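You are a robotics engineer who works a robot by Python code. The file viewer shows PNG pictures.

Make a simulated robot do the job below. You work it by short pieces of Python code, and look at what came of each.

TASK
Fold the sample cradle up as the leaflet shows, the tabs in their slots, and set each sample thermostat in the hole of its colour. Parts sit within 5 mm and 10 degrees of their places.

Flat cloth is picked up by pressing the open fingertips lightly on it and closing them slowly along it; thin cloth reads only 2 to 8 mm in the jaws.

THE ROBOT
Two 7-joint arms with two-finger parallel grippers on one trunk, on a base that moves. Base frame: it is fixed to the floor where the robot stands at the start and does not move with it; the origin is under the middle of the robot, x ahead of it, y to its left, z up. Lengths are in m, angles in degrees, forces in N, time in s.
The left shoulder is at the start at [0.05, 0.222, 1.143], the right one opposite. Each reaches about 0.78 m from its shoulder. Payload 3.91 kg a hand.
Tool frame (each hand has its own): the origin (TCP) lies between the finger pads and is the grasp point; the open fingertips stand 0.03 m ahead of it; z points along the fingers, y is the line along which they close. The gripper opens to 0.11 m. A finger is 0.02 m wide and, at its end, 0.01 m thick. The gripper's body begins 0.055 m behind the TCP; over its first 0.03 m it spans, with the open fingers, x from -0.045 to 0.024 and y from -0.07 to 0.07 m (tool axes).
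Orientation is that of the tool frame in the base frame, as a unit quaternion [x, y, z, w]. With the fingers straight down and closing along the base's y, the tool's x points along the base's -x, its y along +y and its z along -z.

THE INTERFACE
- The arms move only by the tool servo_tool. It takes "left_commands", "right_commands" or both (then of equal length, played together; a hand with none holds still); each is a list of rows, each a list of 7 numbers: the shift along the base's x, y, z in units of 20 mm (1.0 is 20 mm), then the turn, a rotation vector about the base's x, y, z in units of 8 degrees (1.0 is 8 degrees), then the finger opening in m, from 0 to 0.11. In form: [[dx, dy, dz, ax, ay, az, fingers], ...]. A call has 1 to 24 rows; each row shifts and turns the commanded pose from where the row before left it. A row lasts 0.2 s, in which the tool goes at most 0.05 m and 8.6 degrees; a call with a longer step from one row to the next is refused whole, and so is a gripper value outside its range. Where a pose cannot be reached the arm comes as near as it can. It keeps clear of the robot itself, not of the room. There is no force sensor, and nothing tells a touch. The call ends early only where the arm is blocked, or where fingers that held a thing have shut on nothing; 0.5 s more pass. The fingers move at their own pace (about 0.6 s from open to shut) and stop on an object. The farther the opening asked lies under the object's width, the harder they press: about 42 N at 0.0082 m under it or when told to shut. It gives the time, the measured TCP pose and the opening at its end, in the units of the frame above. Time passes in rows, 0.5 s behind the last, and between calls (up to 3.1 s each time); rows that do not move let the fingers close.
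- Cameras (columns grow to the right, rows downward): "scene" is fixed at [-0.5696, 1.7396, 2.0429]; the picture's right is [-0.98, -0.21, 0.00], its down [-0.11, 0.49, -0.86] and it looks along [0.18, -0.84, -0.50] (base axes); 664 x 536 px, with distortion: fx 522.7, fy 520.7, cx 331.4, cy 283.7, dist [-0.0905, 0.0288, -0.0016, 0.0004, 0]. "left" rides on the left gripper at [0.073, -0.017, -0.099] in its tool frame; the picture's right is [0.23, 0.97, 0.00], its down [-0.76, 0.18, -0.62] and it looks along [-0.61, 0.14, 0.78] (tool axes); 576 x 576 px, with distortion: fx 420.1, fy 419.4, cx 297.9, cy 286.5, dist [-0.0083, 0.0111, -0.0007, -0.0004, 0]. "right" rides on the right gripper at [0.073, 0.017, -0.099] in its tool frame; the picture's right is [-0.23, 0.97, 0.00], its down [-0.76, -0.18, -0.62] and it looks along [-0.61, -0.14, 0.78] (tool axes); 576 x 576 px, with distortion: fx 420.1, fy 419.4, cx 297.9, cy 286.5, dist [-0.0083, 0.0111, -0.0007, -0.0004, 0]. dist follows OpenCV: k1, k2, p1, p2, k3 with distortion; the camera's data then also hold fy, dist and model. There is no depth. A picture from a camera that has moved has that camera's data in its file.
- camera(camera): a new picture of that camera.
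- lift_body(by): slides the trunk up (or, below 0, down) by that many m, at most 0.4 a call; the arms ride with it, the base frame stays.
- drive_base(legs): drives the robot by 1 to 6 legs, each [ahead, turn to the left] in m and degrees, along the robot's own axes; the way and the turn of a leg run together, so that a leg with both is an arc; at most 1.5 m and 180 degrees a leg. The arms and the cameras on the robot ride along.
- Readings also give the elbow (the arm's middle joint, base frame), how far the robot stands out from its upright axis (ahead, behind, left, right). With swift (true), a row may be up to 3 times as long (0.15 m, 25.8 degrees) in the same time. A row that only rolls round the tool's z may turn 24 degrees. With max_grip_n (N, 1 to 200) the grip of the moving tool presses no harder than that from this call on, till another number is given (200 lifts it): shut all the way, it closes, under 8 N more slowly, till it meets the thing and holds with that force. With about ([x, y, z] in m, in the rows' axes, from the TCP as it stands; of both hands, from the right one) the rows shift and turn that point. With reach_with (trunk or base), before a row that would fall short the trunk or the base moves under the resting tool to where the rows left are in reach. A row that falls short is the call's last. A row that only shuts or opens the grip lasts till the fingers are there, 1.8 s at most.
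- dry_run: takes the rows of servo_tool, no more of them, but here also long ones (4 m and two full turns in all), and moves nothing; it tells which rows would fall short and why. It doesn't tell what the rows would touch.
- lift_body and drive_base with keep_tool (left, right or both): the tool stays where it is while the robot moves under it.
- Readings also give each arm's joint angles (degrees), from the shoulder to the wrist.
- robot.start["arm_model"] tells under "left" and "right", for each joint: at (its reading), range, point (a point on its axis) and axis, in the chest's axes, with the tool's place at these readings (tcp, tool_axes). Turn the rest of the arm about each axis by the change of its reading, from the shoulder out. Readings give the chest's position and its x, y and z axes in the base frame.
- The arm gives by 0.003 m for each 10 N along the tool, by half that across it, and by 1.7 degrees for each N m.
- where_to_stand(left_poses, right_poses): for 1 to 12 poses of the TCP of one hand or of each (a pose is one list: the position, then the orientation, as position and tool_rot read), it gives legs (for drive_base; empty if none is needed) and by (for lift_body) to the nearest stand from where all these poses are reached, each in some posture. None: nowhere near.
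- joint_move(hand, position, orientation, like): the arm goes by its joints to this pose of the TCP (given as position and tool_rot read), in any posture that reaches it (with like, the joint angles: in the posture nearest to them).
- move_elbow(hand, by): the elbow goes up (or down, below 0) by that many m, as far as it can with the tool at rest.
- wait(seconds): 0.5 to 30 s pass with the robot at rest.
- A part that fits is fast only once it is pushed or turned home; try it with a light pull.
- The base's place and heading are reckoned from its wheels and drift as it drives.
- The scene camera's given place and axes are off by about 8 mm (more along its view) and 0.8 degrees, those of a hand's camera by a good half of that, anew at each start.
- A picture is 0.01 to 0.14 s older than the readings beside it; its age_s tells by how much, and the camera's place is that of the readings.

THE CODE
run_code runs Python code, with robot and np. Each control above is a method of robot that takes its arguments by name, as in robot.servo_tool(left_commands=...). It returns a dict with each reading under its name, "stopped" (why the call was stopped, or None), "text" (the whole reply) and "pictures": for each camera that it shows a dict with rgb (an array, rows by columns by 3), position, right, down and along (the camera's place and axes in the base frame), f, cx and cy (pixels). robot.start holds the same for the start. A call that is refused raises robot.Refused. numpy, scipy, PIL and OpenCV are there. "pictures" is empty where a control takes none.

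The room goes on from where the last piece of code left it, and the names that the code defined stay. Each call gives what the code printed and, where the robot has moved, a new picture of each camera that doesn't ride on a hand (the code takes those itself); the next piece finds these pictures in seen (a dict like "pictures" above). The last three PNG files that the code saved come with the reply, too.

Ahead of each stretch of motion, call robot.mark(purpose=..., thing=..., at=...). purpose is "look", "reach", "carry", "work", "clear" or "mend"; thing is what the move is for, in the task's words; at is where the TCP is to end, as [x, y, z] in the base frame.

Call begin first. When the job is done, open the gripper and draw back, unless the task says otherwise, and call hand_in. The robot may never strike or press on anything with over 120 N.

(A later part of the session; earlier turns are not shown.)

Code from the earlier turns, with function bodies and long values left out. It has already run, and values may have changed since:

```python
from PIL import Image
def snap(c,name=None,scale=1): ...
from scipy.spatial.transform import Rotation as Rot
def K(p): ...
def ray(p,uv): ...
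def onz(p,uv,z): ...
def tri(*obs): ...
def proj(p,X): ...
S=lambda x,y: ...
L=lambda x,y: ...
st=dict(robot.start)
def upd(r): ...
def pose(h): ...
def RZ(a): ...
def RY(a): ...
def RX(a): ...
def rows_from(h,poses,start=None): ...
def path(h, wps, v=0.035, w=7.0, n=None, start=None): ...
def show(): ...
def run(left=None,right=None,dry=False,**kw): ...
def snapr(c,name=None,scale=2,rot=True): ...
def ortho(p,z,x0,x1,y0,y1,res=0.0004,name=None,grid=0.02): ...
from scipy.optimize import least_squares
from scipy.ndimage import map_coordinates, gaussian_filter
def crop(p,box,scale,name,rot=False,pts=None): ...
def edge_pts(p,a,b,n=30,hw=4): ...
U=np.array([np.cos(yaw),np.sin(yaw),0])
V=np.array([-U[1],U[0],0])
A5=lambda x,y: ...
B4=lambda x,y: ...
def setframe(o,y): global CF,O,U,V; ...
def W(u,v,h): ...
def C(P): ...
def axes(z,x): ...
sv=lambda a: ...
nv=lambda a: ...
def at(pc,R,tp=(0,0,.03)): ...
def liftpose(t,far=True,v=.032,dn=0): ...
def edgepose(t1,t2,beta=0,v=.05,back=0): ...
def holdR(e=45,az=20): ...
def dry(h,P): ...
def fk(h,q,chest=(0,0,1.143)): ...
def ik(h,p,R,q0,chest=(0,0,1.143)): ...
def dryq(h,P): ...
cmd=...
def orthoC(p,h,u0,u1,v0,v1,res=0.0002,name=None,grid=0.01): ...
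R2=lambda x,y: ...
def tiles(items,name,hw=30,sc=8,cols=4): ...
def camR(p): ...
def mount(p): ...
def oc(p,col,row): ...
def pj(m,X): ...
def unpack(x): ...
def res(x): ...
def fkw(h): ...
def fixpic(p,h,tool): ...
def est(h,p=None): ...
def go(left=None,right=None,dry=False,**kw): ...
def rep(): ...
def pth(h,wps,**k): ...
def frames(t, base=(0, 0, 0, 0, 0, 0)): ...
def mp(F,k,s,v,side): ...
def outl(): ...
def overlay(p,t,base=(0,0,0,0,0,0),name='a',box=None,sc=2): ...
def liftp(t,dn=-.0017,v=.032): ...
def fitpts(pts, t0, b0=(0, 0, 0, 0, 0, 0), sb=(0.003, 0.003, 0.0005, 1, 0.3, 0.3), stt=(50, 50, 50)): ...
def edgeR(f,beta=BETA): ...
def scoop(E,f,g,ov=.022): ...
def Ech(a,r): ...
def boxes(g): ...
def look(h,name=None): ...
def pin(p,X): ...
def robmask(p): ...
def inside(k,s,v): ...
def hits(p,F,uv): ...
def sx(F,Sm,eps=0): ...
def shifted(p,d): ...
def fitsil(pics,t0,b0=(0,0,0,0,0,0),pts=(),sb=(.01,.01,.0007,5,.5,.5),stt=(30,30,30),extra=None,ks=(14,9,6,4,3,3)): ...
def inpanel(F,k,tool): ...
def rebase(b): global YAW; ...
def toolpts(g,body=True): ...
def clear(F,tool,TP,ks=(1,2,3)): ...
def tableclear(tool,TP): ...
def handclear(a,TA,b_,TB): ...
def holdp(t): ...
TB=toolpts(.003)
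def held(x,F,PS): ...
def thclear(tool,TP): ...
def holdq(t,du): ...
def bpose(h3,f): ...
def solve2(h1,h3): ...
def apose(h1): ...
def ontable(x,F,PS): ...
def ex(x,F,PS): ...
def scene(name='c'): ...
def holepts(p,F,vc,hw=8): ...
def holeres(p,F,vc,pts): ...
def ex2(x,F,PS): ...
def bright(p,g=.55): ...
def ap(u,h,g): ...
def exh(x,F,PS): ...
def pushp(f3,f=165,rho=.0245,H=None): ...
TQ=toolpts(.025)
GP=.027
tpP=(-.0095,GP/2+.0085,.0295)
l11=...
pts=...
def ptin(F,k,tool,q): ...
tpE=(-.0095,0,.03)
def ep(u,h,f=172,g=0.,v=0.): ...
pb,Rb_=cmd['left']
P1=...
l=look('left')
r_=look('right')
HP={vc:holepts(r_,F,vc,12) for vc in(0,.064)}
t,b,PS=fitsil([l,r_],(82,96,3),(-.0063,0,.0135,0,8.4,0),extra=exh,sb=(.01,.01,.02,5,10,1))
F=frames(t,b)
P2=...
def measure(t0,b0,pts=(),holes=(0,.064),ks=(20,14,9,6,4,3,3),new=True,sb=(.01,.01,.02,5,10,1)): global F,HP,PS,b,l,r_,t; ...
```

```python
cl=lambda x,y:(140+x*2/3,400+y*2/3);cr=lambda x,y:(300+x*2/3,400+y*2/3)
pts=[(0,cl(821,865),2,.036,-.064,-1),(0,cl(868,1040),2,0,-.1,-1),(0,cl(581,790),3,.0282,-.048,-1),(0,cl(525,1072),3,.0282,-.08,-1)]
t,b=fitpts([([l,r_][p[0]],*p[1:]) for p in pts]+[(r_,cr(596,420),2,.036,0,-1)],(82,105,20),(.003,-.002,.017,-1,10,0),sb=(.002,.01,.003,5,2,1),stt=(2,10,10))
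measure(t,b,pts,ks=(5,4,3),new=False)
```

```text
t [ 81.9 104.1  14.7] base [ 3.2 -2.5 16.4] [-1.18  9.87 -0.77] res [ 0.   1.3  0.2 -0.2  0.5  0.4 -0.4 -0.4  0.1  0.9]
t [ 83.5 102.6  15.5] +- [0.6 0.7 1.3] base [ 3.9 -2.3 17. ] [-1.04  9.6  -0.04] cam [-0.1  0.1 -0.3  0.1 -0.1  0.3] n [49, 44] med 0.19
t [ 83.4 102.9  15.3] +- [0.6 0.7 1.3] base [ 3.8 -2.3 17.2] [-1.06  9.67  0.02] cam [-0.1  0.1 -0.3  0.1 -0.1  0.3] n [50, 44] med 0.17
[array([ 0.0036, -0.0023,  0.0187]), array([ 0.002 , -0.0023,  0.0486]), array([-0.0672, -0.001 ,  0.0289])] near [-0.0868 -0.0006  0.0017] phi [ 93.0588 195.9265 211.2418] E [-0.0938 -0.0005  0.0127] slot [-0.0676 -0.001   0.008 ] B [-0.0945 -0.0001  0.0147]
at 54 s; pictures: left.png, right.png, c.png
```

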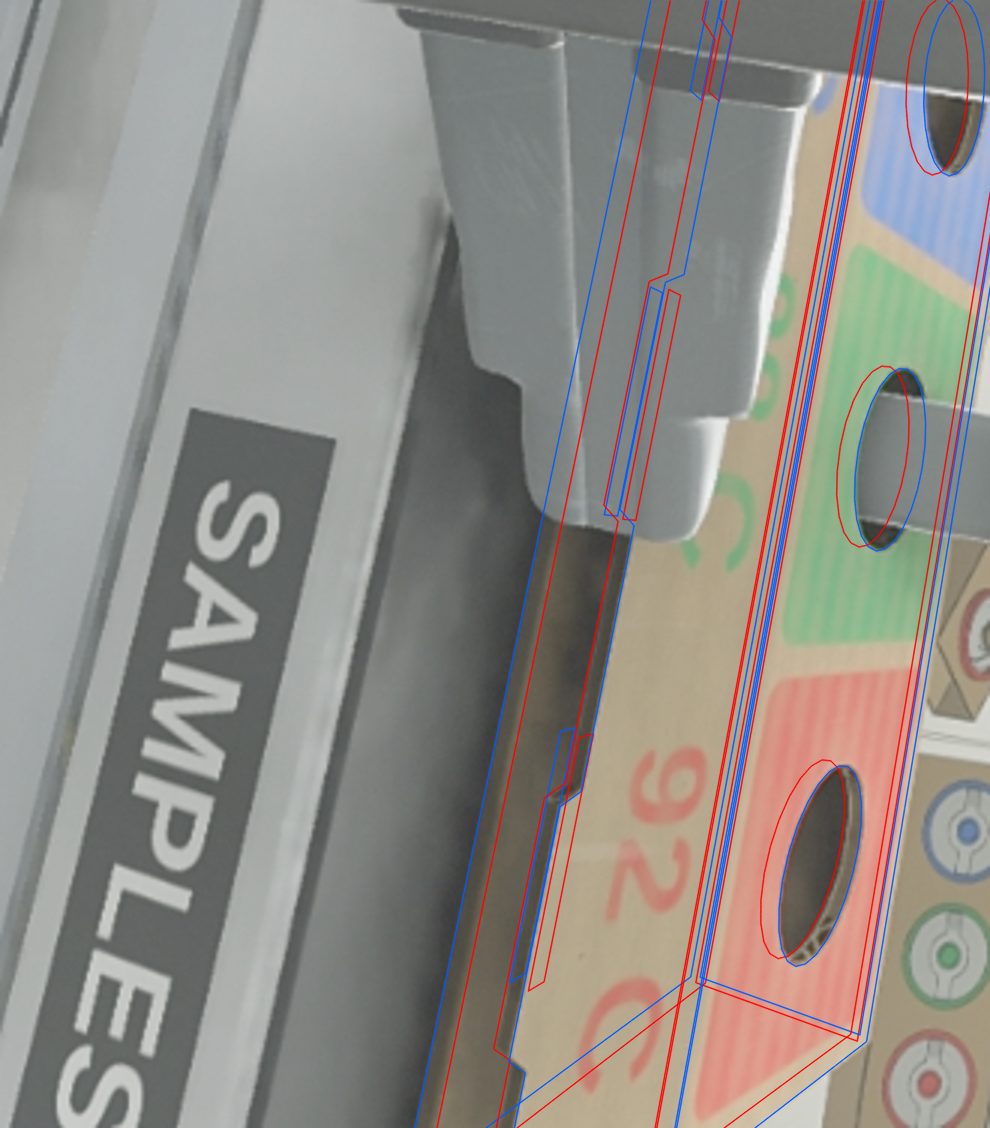

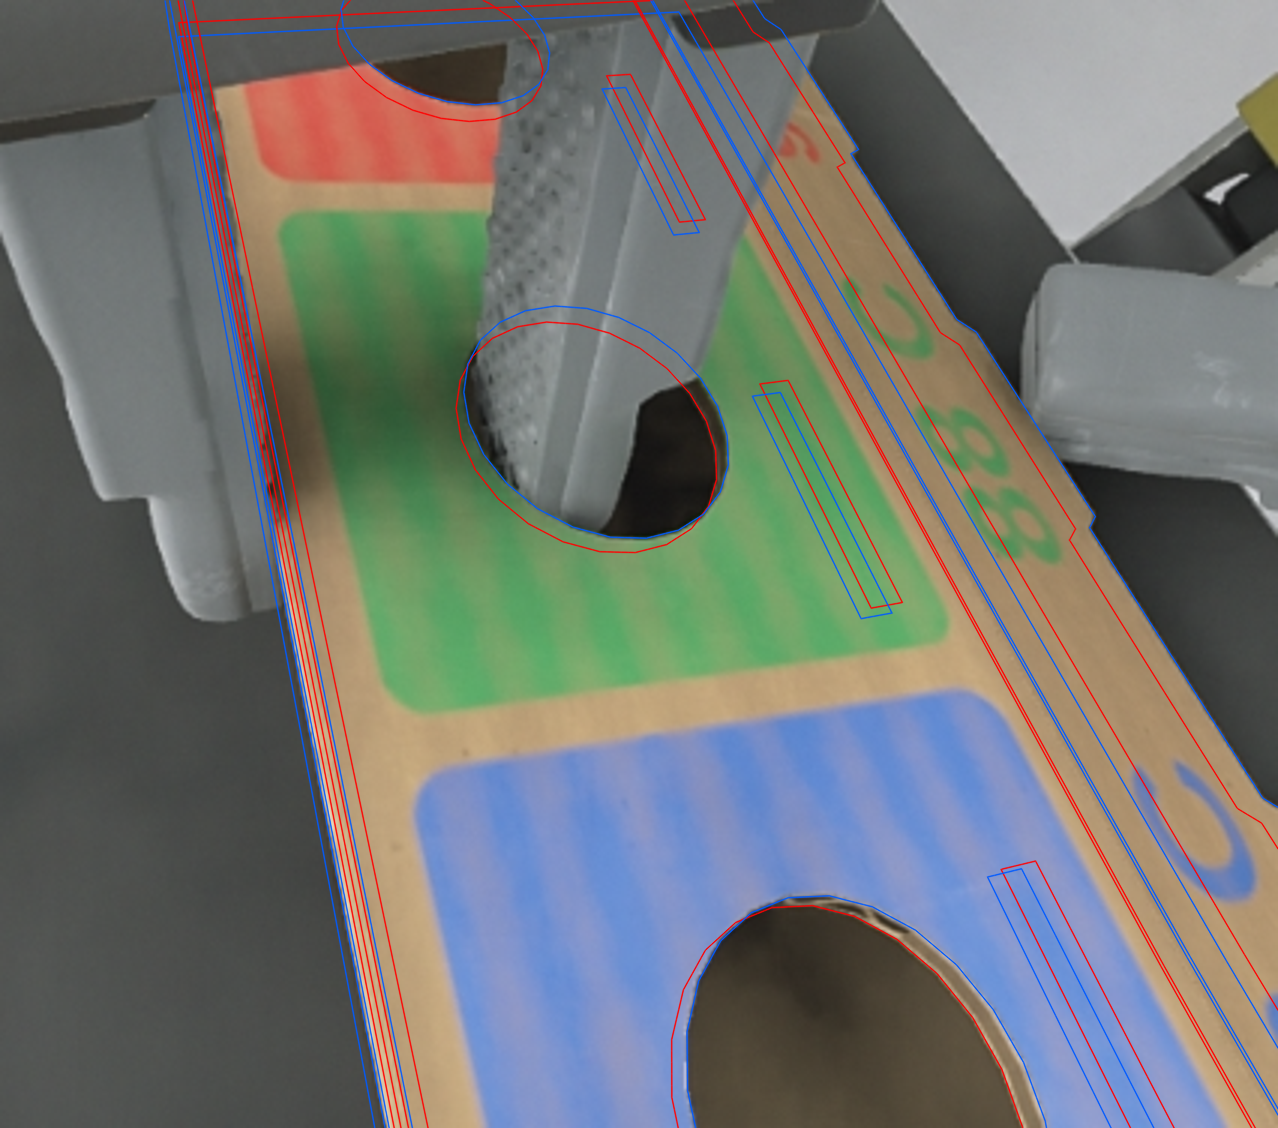

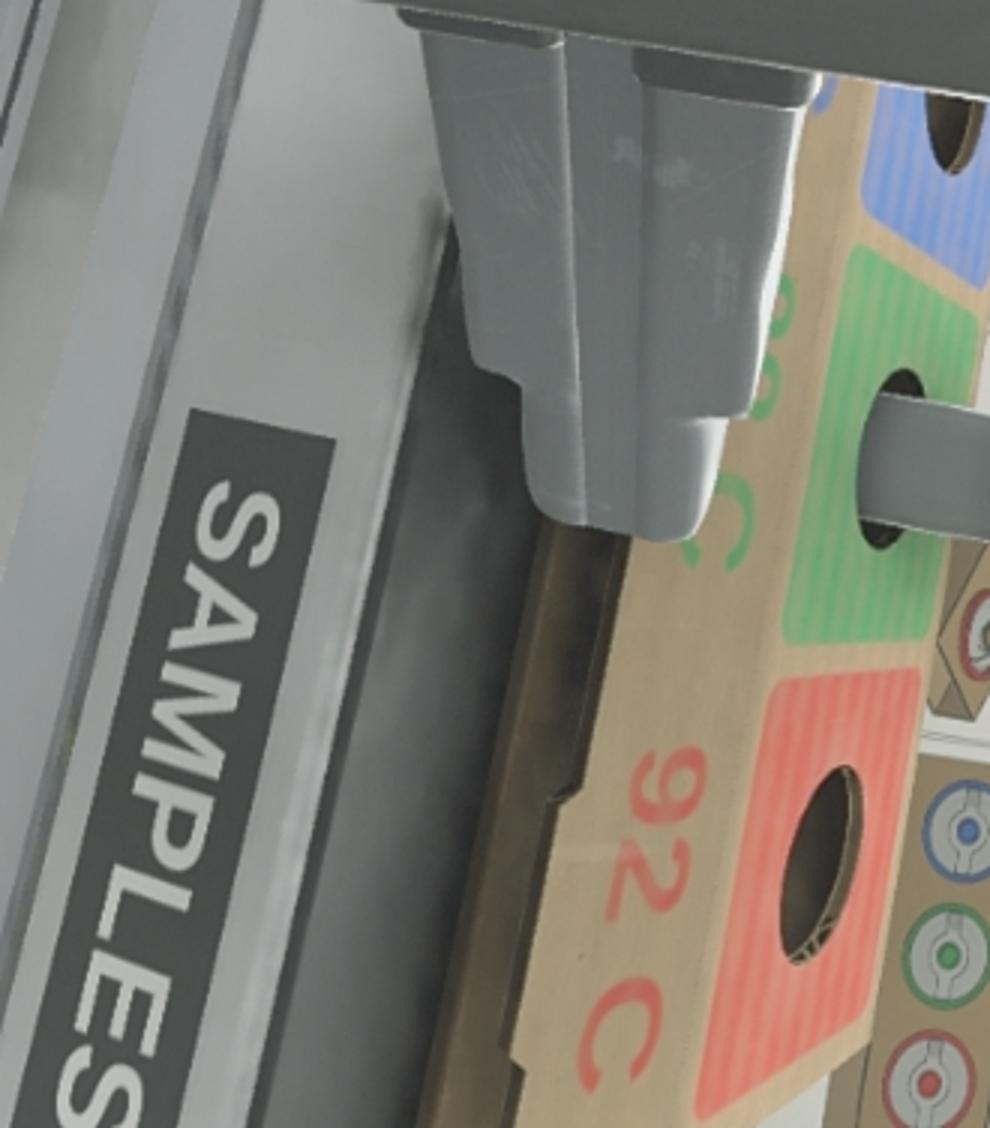

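```python
P2=[ep(*q) for q in[(-.083,.0207),(-.0815,.0213),(-.080,.022)]]
print([tableclear(a,toolpts(0)) for a in P2])
robot.mark(purpose='work',thing='sample cradle, fold 3',at=list(map(float,P2[-1][0])))
go(P2)
l=look('left');r_=look('right')
```

```text
[8.5, 9.1, 9.8]
left tipC [-97.2  -9.1  16.1] err [array([-12.2,  -0.7,  -5.4]), array([-11.9,  -0.1,  -5.6])] rot [ 0.3  2.2 -1.1] g 0.0001 [41.9, 47.3, -114.4, 122.3, -62.9, -72.7, -154.1]
right tipC [-7.3 -2.3 34.3] err [array([10.2, -2.5,  4.5]), array([10.4, -2.6,  5.2])] rot [-0.  -2.5 -0.8] g 0.0245 [83.1, -8.1, -98.8, 64.5, -95.2, 79.0, -24.0]
t 55.1 [0.0592, 0.0, 1.1434]
at 55 s; pictures: scene, left.png, right.png
```

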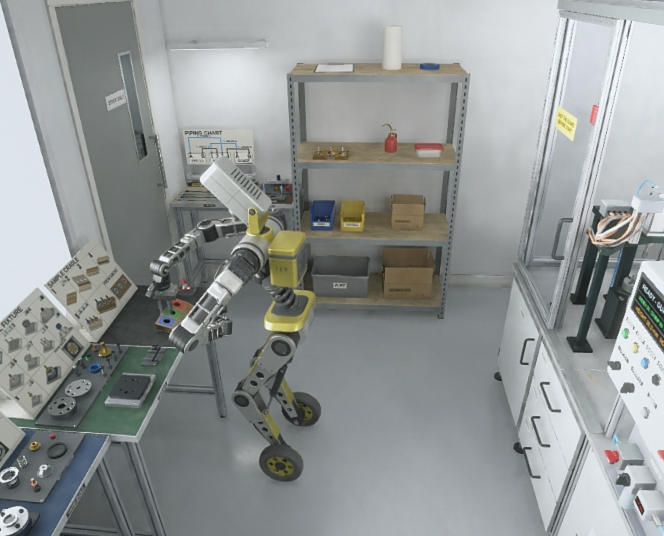

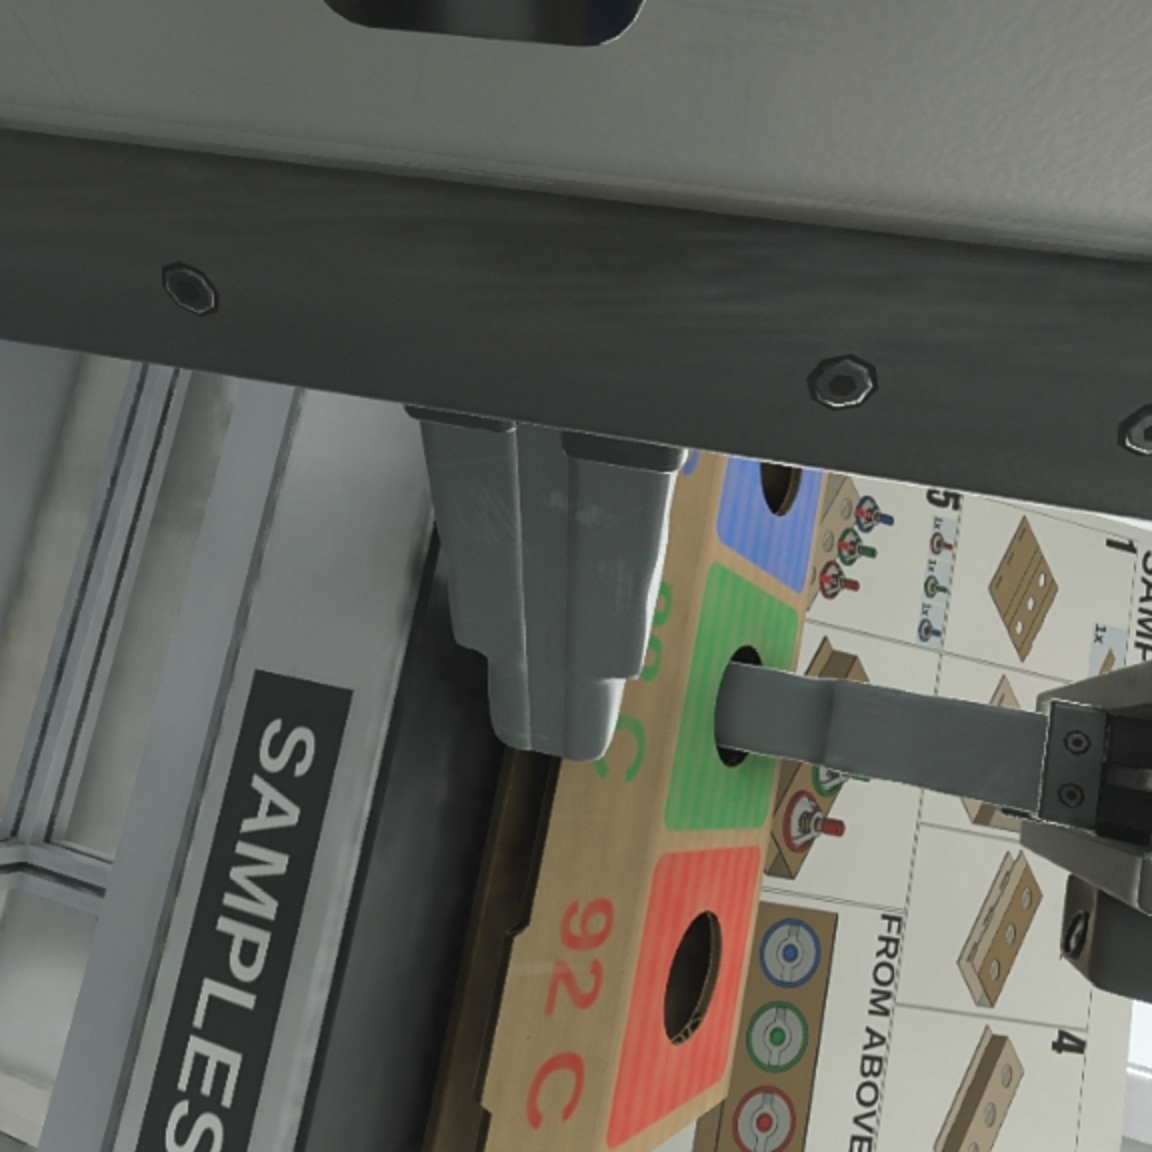

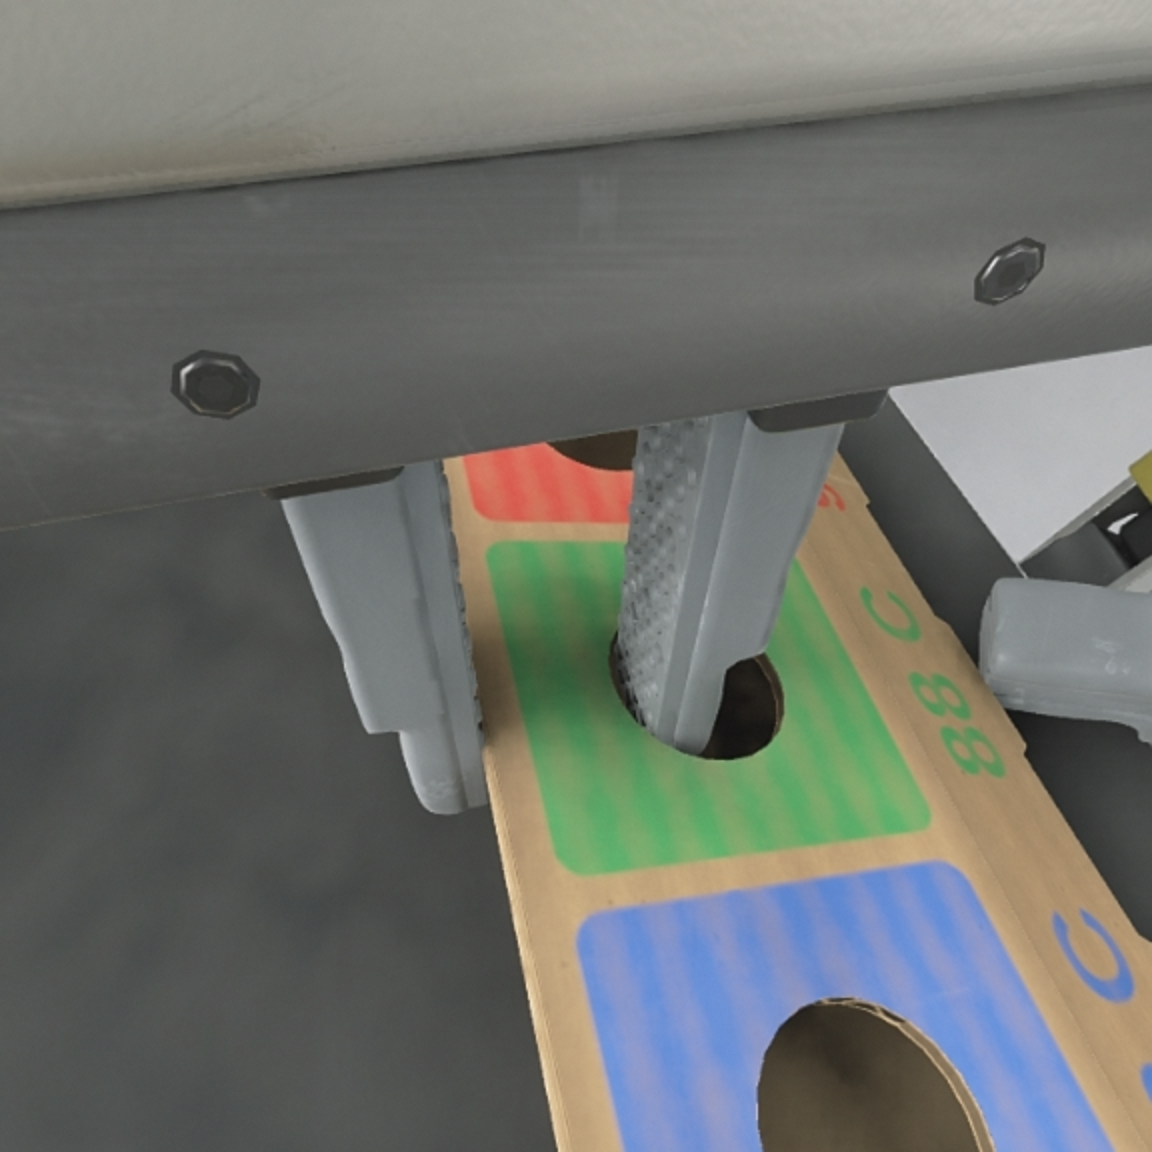

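```python
lp,rp=PS
def flow(p0,p1,xy,hw=14):
    x,y=[int(round(c)) for c in R2(*xy)]
    a=p0['rgb'][y-hw:y+hw,x-hw:x+hw].astype(np.float32);c=p1['rgb'][y-hw:y+hw,x-hw:x+hw].astype(np.float32)
    from scipy.ndimage import shift as sh
    f=lambda d:(sh(gaussian_filter(a,(1,1,0)),(d[1],d[0],0),order=1,mode='nearest')-gaussian_filter(c,(1,1,0)))[3:-3,3:-3].ravel()
    return least_squares(f,[.01,.01],diff_step=.5).x.round(2)
for xy in[(495,550),(925,820),(955,868),(1025,750),(795,550)]: print('R',xy,flow(rp,r_,xy))
for xy in[(668,825),(660,857),(755,850),(520,930)]: print('L',xy,flow(lp,l,xy))
measure(t,b+[.0015,0,.0015,0,0,0],ks=(5,4,3),new=False)
```

```text
R (495, 550) [-0.18 -0.55]
R (925, 820) [ 0.8  -0.42]
R (955, 868) [ 0.75 -0.65]
R (1025, 750) [ 1.36 -0.98]
R (795, 550) [ 0.39 -0.73]
L (668, 825) [-1.6  -0.79]
L (660, 857) [-1.96 -0.07]
L (755, 850) [-2.82 -0.42]
L (520, 930) [-0.46  0.08]
t [ 82.8 104.9  14.8] +- [0.7 0.8 1.9] base [ 4.5 -3.5 18.4] [-1.13  9.01  0.21] cam [ 0.2  0.4 -0.1 -0.2 -0.4  0.1] n [54, 43] med 0.13
t [ 82.8 104.9  14.8] +- [0.7 0.8 1.9] base [ 4.5 -3.5 18.4] [-1.17  8.99  0.22] cam [ 0.2  0.4 -0.1 -0.2 -0.4  0.1] n [54, 43] med 0.14
[array([ 0.0042, -0.0035,  0.0199]), array([ 0.0033, -0.0036,  0.0499]), array([-0.0657, -0.0022,  0.0291])] near [-0.0864 -0.0016  0.004 ] phi [ 91.8424 196.7819 211.5779] E [-0.0922 -0.0016  0.0128] slot [-0.0671 -0.0021  0.0101] B [-0.0925 -0.      0.0158]
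at 55 s; pictures: left.png, right.png, c.png
```

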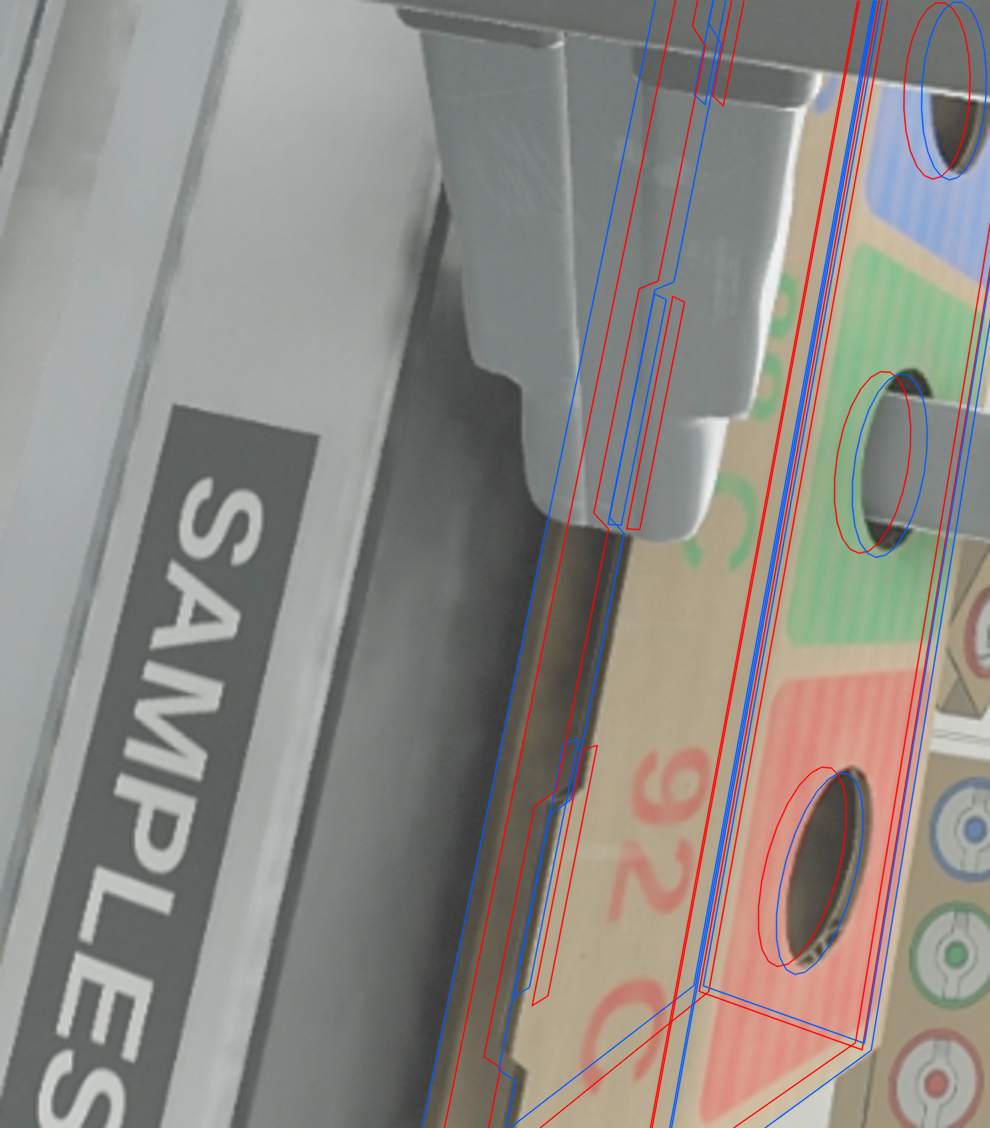

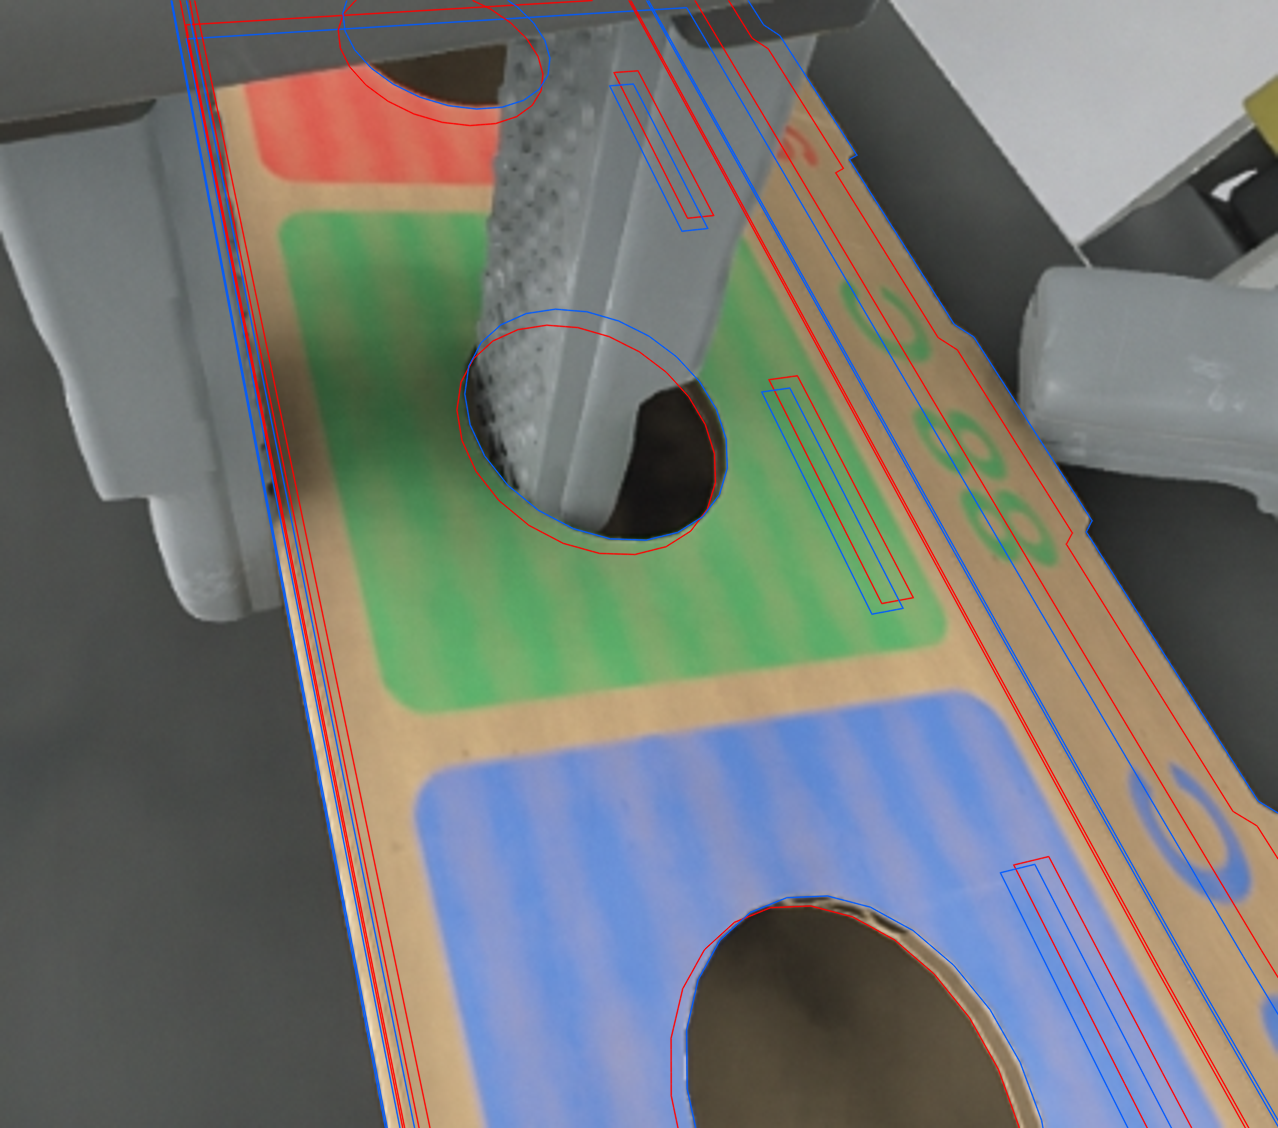

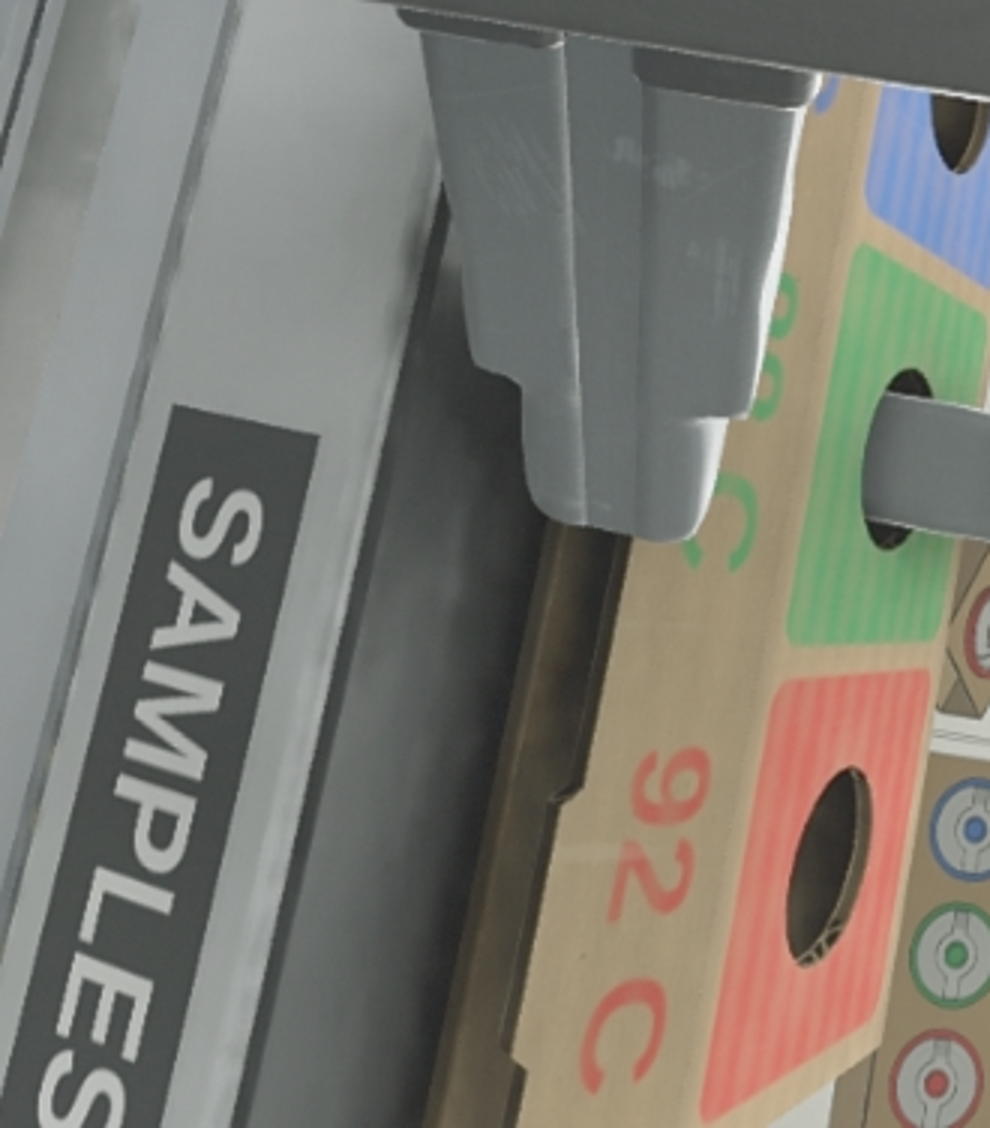

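```python
P1=[ep(*q) for q in[(-.088,.0215),(-.096,.021),(-.0995,.023),(-.1015,.031),(-.1025,.040),(-.103,.0475),(-.104,.052),(-.110,.052)]]+[ep(-.116,.050,177,.018,.008)]
pa,Ra=cmd['right'];H2=W(-.0073,0,.0453)
def leanA(a,du,dh,g=0.):
    Rr=Rot.from_rotvec(V*np.radians(a));return (H2+U*du+[0,0,dh]+Rr.apply(pa-H2),Rr*Ra,g)
def both(a,du,dh,th3,f2=180,gs=.009,gv=-.008):
    f=f2-a;h3=np.array([-.0073+du,gv,.0453+dh])+.072*sv(f);R=edgeR(f+th3)
    return (at(h3+gs*sv(f+th3),R),R,0.),leanA(a,du,dh)
for amax,du,dh,th in[(25,.005,.02,55),(28,.005,.025,62),(25,.005,.03,65),(30,0,.03,70)]:
    Q=[both(amax*k,du*k,dh*k,2+(th-2)*k) for k in np.linspace(0,1,8)]
    print(amax,th,[tableclear(q[0],TB) for q in Q],handclear(Q[-1][0],TB,Q[-1][1],TQ))
    h1=np.array([-.0073+du,0,.0453+dh])-.03*sv(90-amax);print(clear(frames((83,90,th),np.array([h1[0],0,h1[2]-.0015,0,7-amax,0])),Q[-1][0],TB,(0,2)))
    go(P1+[q[0] for q in Q],[(pa,Ra,0.)]*len(P1)+[q[1] for q in Q],dry=True)
```

```text
25 55 [12.2, 6.1, -0.4, -7.5, -11.5, -10.6, -10.6, -11.5] 30.3
[-1.5  3.2]
DRY 17 right hand would fall short: row 17 (row 17: joint 2 at its end (1 is at the shoulder); short by 0.005 m and 4.0 degrees; no clear posture reaches the last pose from here; it does with the base 0.1 m ahead and 0.0 to the left; it does with the tool turned by [22.0, -18.0, -9.0] degrees about the base axes; with reach_with the robot looks for a place from which the rows are in reach)
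28 62 [12.2, 5.3, -2.2, -10.3, -10.1, -9.5, -10.2, -12.2] 28.9
[-1.5  3.1]
DRY 17 right hand would fall short: row 16, 17 (row 16: joint 2 at its end (1 is at the shoulder); short by 0.003 m and 3.0 degrees; no clear posture reaches the last pose from here; it does with the base 0.1 m ahead and 0.0 to the left; it does with the tool turned by [22.0, -18.0, -10.0] degrees about the base axes; with reach_with the robot looks for a place from which the rows are in reach)
25 65 [12.2, 4.2, -4.4, -13.8, -12.7, -13.4, -15.0, -18.3] 28.3
[-1.5  3. ]
DRY 17 right hand would fall short: row 17 (row 17: joint 2 at its end (1 is at the shoulder); short by 0.006 m and 4.0 degrees; no clear posture reaches the last pose from here; it does with the base 0.1 m ahead and 0.0 to the left; it does with the tool turned by [22.0, -18.0, -9.0] degrees about the base axes; with reach_with the robot looks for a place from which the rows are in reach)
30 70 [12.2, 4.9, -3.3, -11.1, -9.8, -10.0, -11.5, -14.3] 27.2
[-1.5  3. ]
DRY 17 right hand would fall short: row 16, 17 (row 16: joint 2 at its end (1 is at the shoulder); short by 0.004 m and 3.0 degrees; no clear posture reaches the last pose from here; it does with the base 0.1 m ahead and 0.0 to the left; it does with the tool turned by [21.0, -18.0, -10.0] degrees about the base axes; with reach_with the robot looks for a place from which the rows are in reach)
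at 55 s; pictures: scene
```

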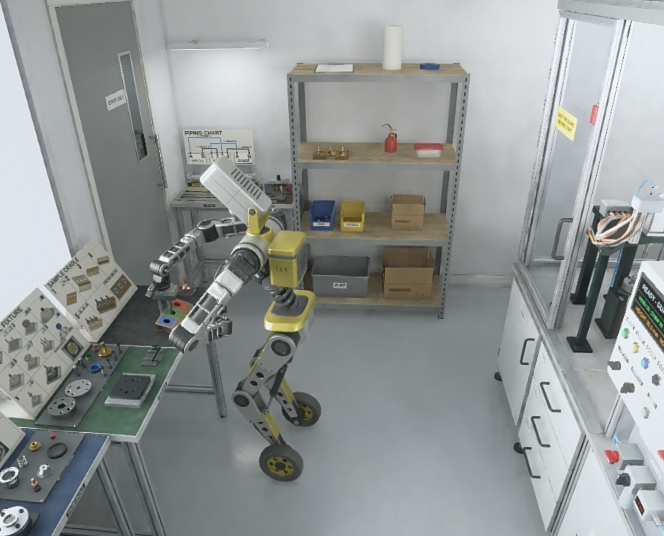

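```python
P1=[ep(*q) for q in[(-.088,.0215),(-.096,.021),(-.0995,.023),(-.1015,.032),(-.1025,.042),(-.1025,.052),(-.102,.060),(-.103,.064),(-.109,.064)]]+[ep(-.115,.061,174,.018,.008)]
def plan3(amax,du,dh,th,f2=172,n=9):
    Q=[]
    for k in np.linspace(0,1,n):
        ka=min(1,k*2.2);Q.append(both(amax*ka,du*ka,dh*min(1,k*1.6),2+(th-2)*k,f2))
    return Q
for amax,du,dh,th in[(18,-.008,.035,55),(18,-.008,.045,62),(20,-.012,.04,62),(18,-.008,.055,70)]:
    Q=plan3(amax,du,dh,th)
    print(amax,th,[tableclear(q[0],TB) for q in Q],handclear(Q[-1][0],TB,Q[-1][1],TQ))
    h1=np.array([-.0073+du,0,.0453+dh])-.03*sv(90-amax);print([clear(frames((83-o,82,th),np.array([h1[0],0,h1[2]-.0015,0,7+o-amax,0])),Q[-1][0],TB,(0,2)) for o in(0,5,10,20)])
    go(P1+[q[0] for q in Q],[(pa,Ra,0.)]*len(P1)+[q[1] for q in Q],dry=True)
```

```text
18 55 [20.0, 20.4, 23.5, 30.3, 34.5, 33.3, 25.4, 16.1, 5.6] 27.4
[array([2.8, 3. ]), array([3.6, 3. ]), array([-0.3,  2.9]), array([0.1, 2.7])]
DRY 19 every row is in reach
18 62 [20.0, 19.6, 23.3, 31.6, 37.8, 38.0, 27.4, 15.2, 1.8] 26.0
[array([-1.5,  3. ]), array([2.1, 2.9]), array([-1.1,  2.8]), array([-1.1,  2.6])]
DRY 19 every row is in reach
20 62 [20.0, 21.2, 26.0, 34.3, 39.3, 38.3, 28.8, 17.4, 4.8] 26.0
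[array([-1.5,  3. ]), array([2.1, 2.9]), array([-1.1,  2.8]), array([-1.1,  2.7])]
DRY 19 every row is in reach
18 70 [20.0, 18.6, 23.1, 33.1, 41.2, 40.6, 26.7, 10.9, -2.3] 24.5
[array([-1.5,  2.9]), array([-1.5,  2.8]), array([-1.4,  2.8]), array([-1.4,  2.7])]
DRY 19 every row is in reach
at 55 s; pictures: scene
```

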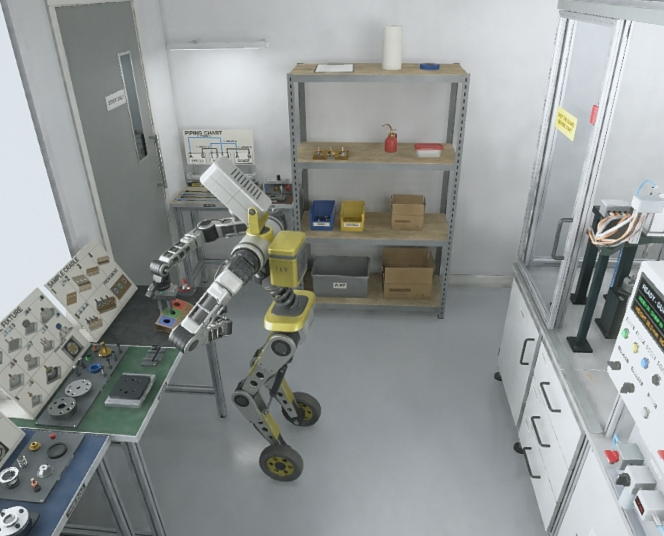

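```python
robot.mark(purpose='mend',thing='sample cradle, tab wall',at=list(map(float,P1[-1][0])))
go(P1)
measure((83,84,3),(-.0073,0,.0138,-.4,7,0),ks=(30,20,14,9,6,4,3))
```

```text
left tipC [-119.6    1.7   60.9] err [array([ 0.2,  2.1, -0.2]), array([ 0.1,  1.7, -0.4])] rot [0.3 0.5 0. ] g 0.0179 [41.5, 50.4, -116.1, 131.4, -66.6, -78.3, -160.9]
right tipC [-19.2   0.1  29.3] err [array([-0.2, -0.5, -0.4]), array([-0.7,  0.1,  0.1])] rot [-0.1 -0.2 -0.1] g 0.0242 [82.4, -8.4, -98.8, 64.7, -93.8, 79.9, -24.4]
t 57.5 [0.0592, 0.0, 1.143]
t [ 83.4 104.5   1.3] +- [0.8 0.8 2.4] base [-8.  -0.9 12.2] [-0.47  6.6   0.  ] cam [ 0.1  0.4  0.1 -0.1 -0.4 -0.1] n [94, 47] med 0.18
t [ 83.3 104.7   1. ] +- [0.7 0.7 1.7] base [-8.1 -0.9 12.3] [-0.45  6.56  0.02] cam [ 0.2  0.4  0.2 -0.2 -0.4 -0.2] n [92, 47] med 0.17
[array([-0.0083, -0.0009,  0.0138]), array([-0.0082, -0.0009,  0.0438]), array([-0.0779, -0.0004,  0.0257])] near [-0.0995 -0.0002  0.0018] phi [ 89.8954 194.593  195.5656] E [-0.1078 -0.0001  0.0173] slot [-0.08   -0.0004  0.0071] B [-0.1145  0.0105  0.0608]
at 58 s; pictures: scene, left.png, right.png, c.png
```

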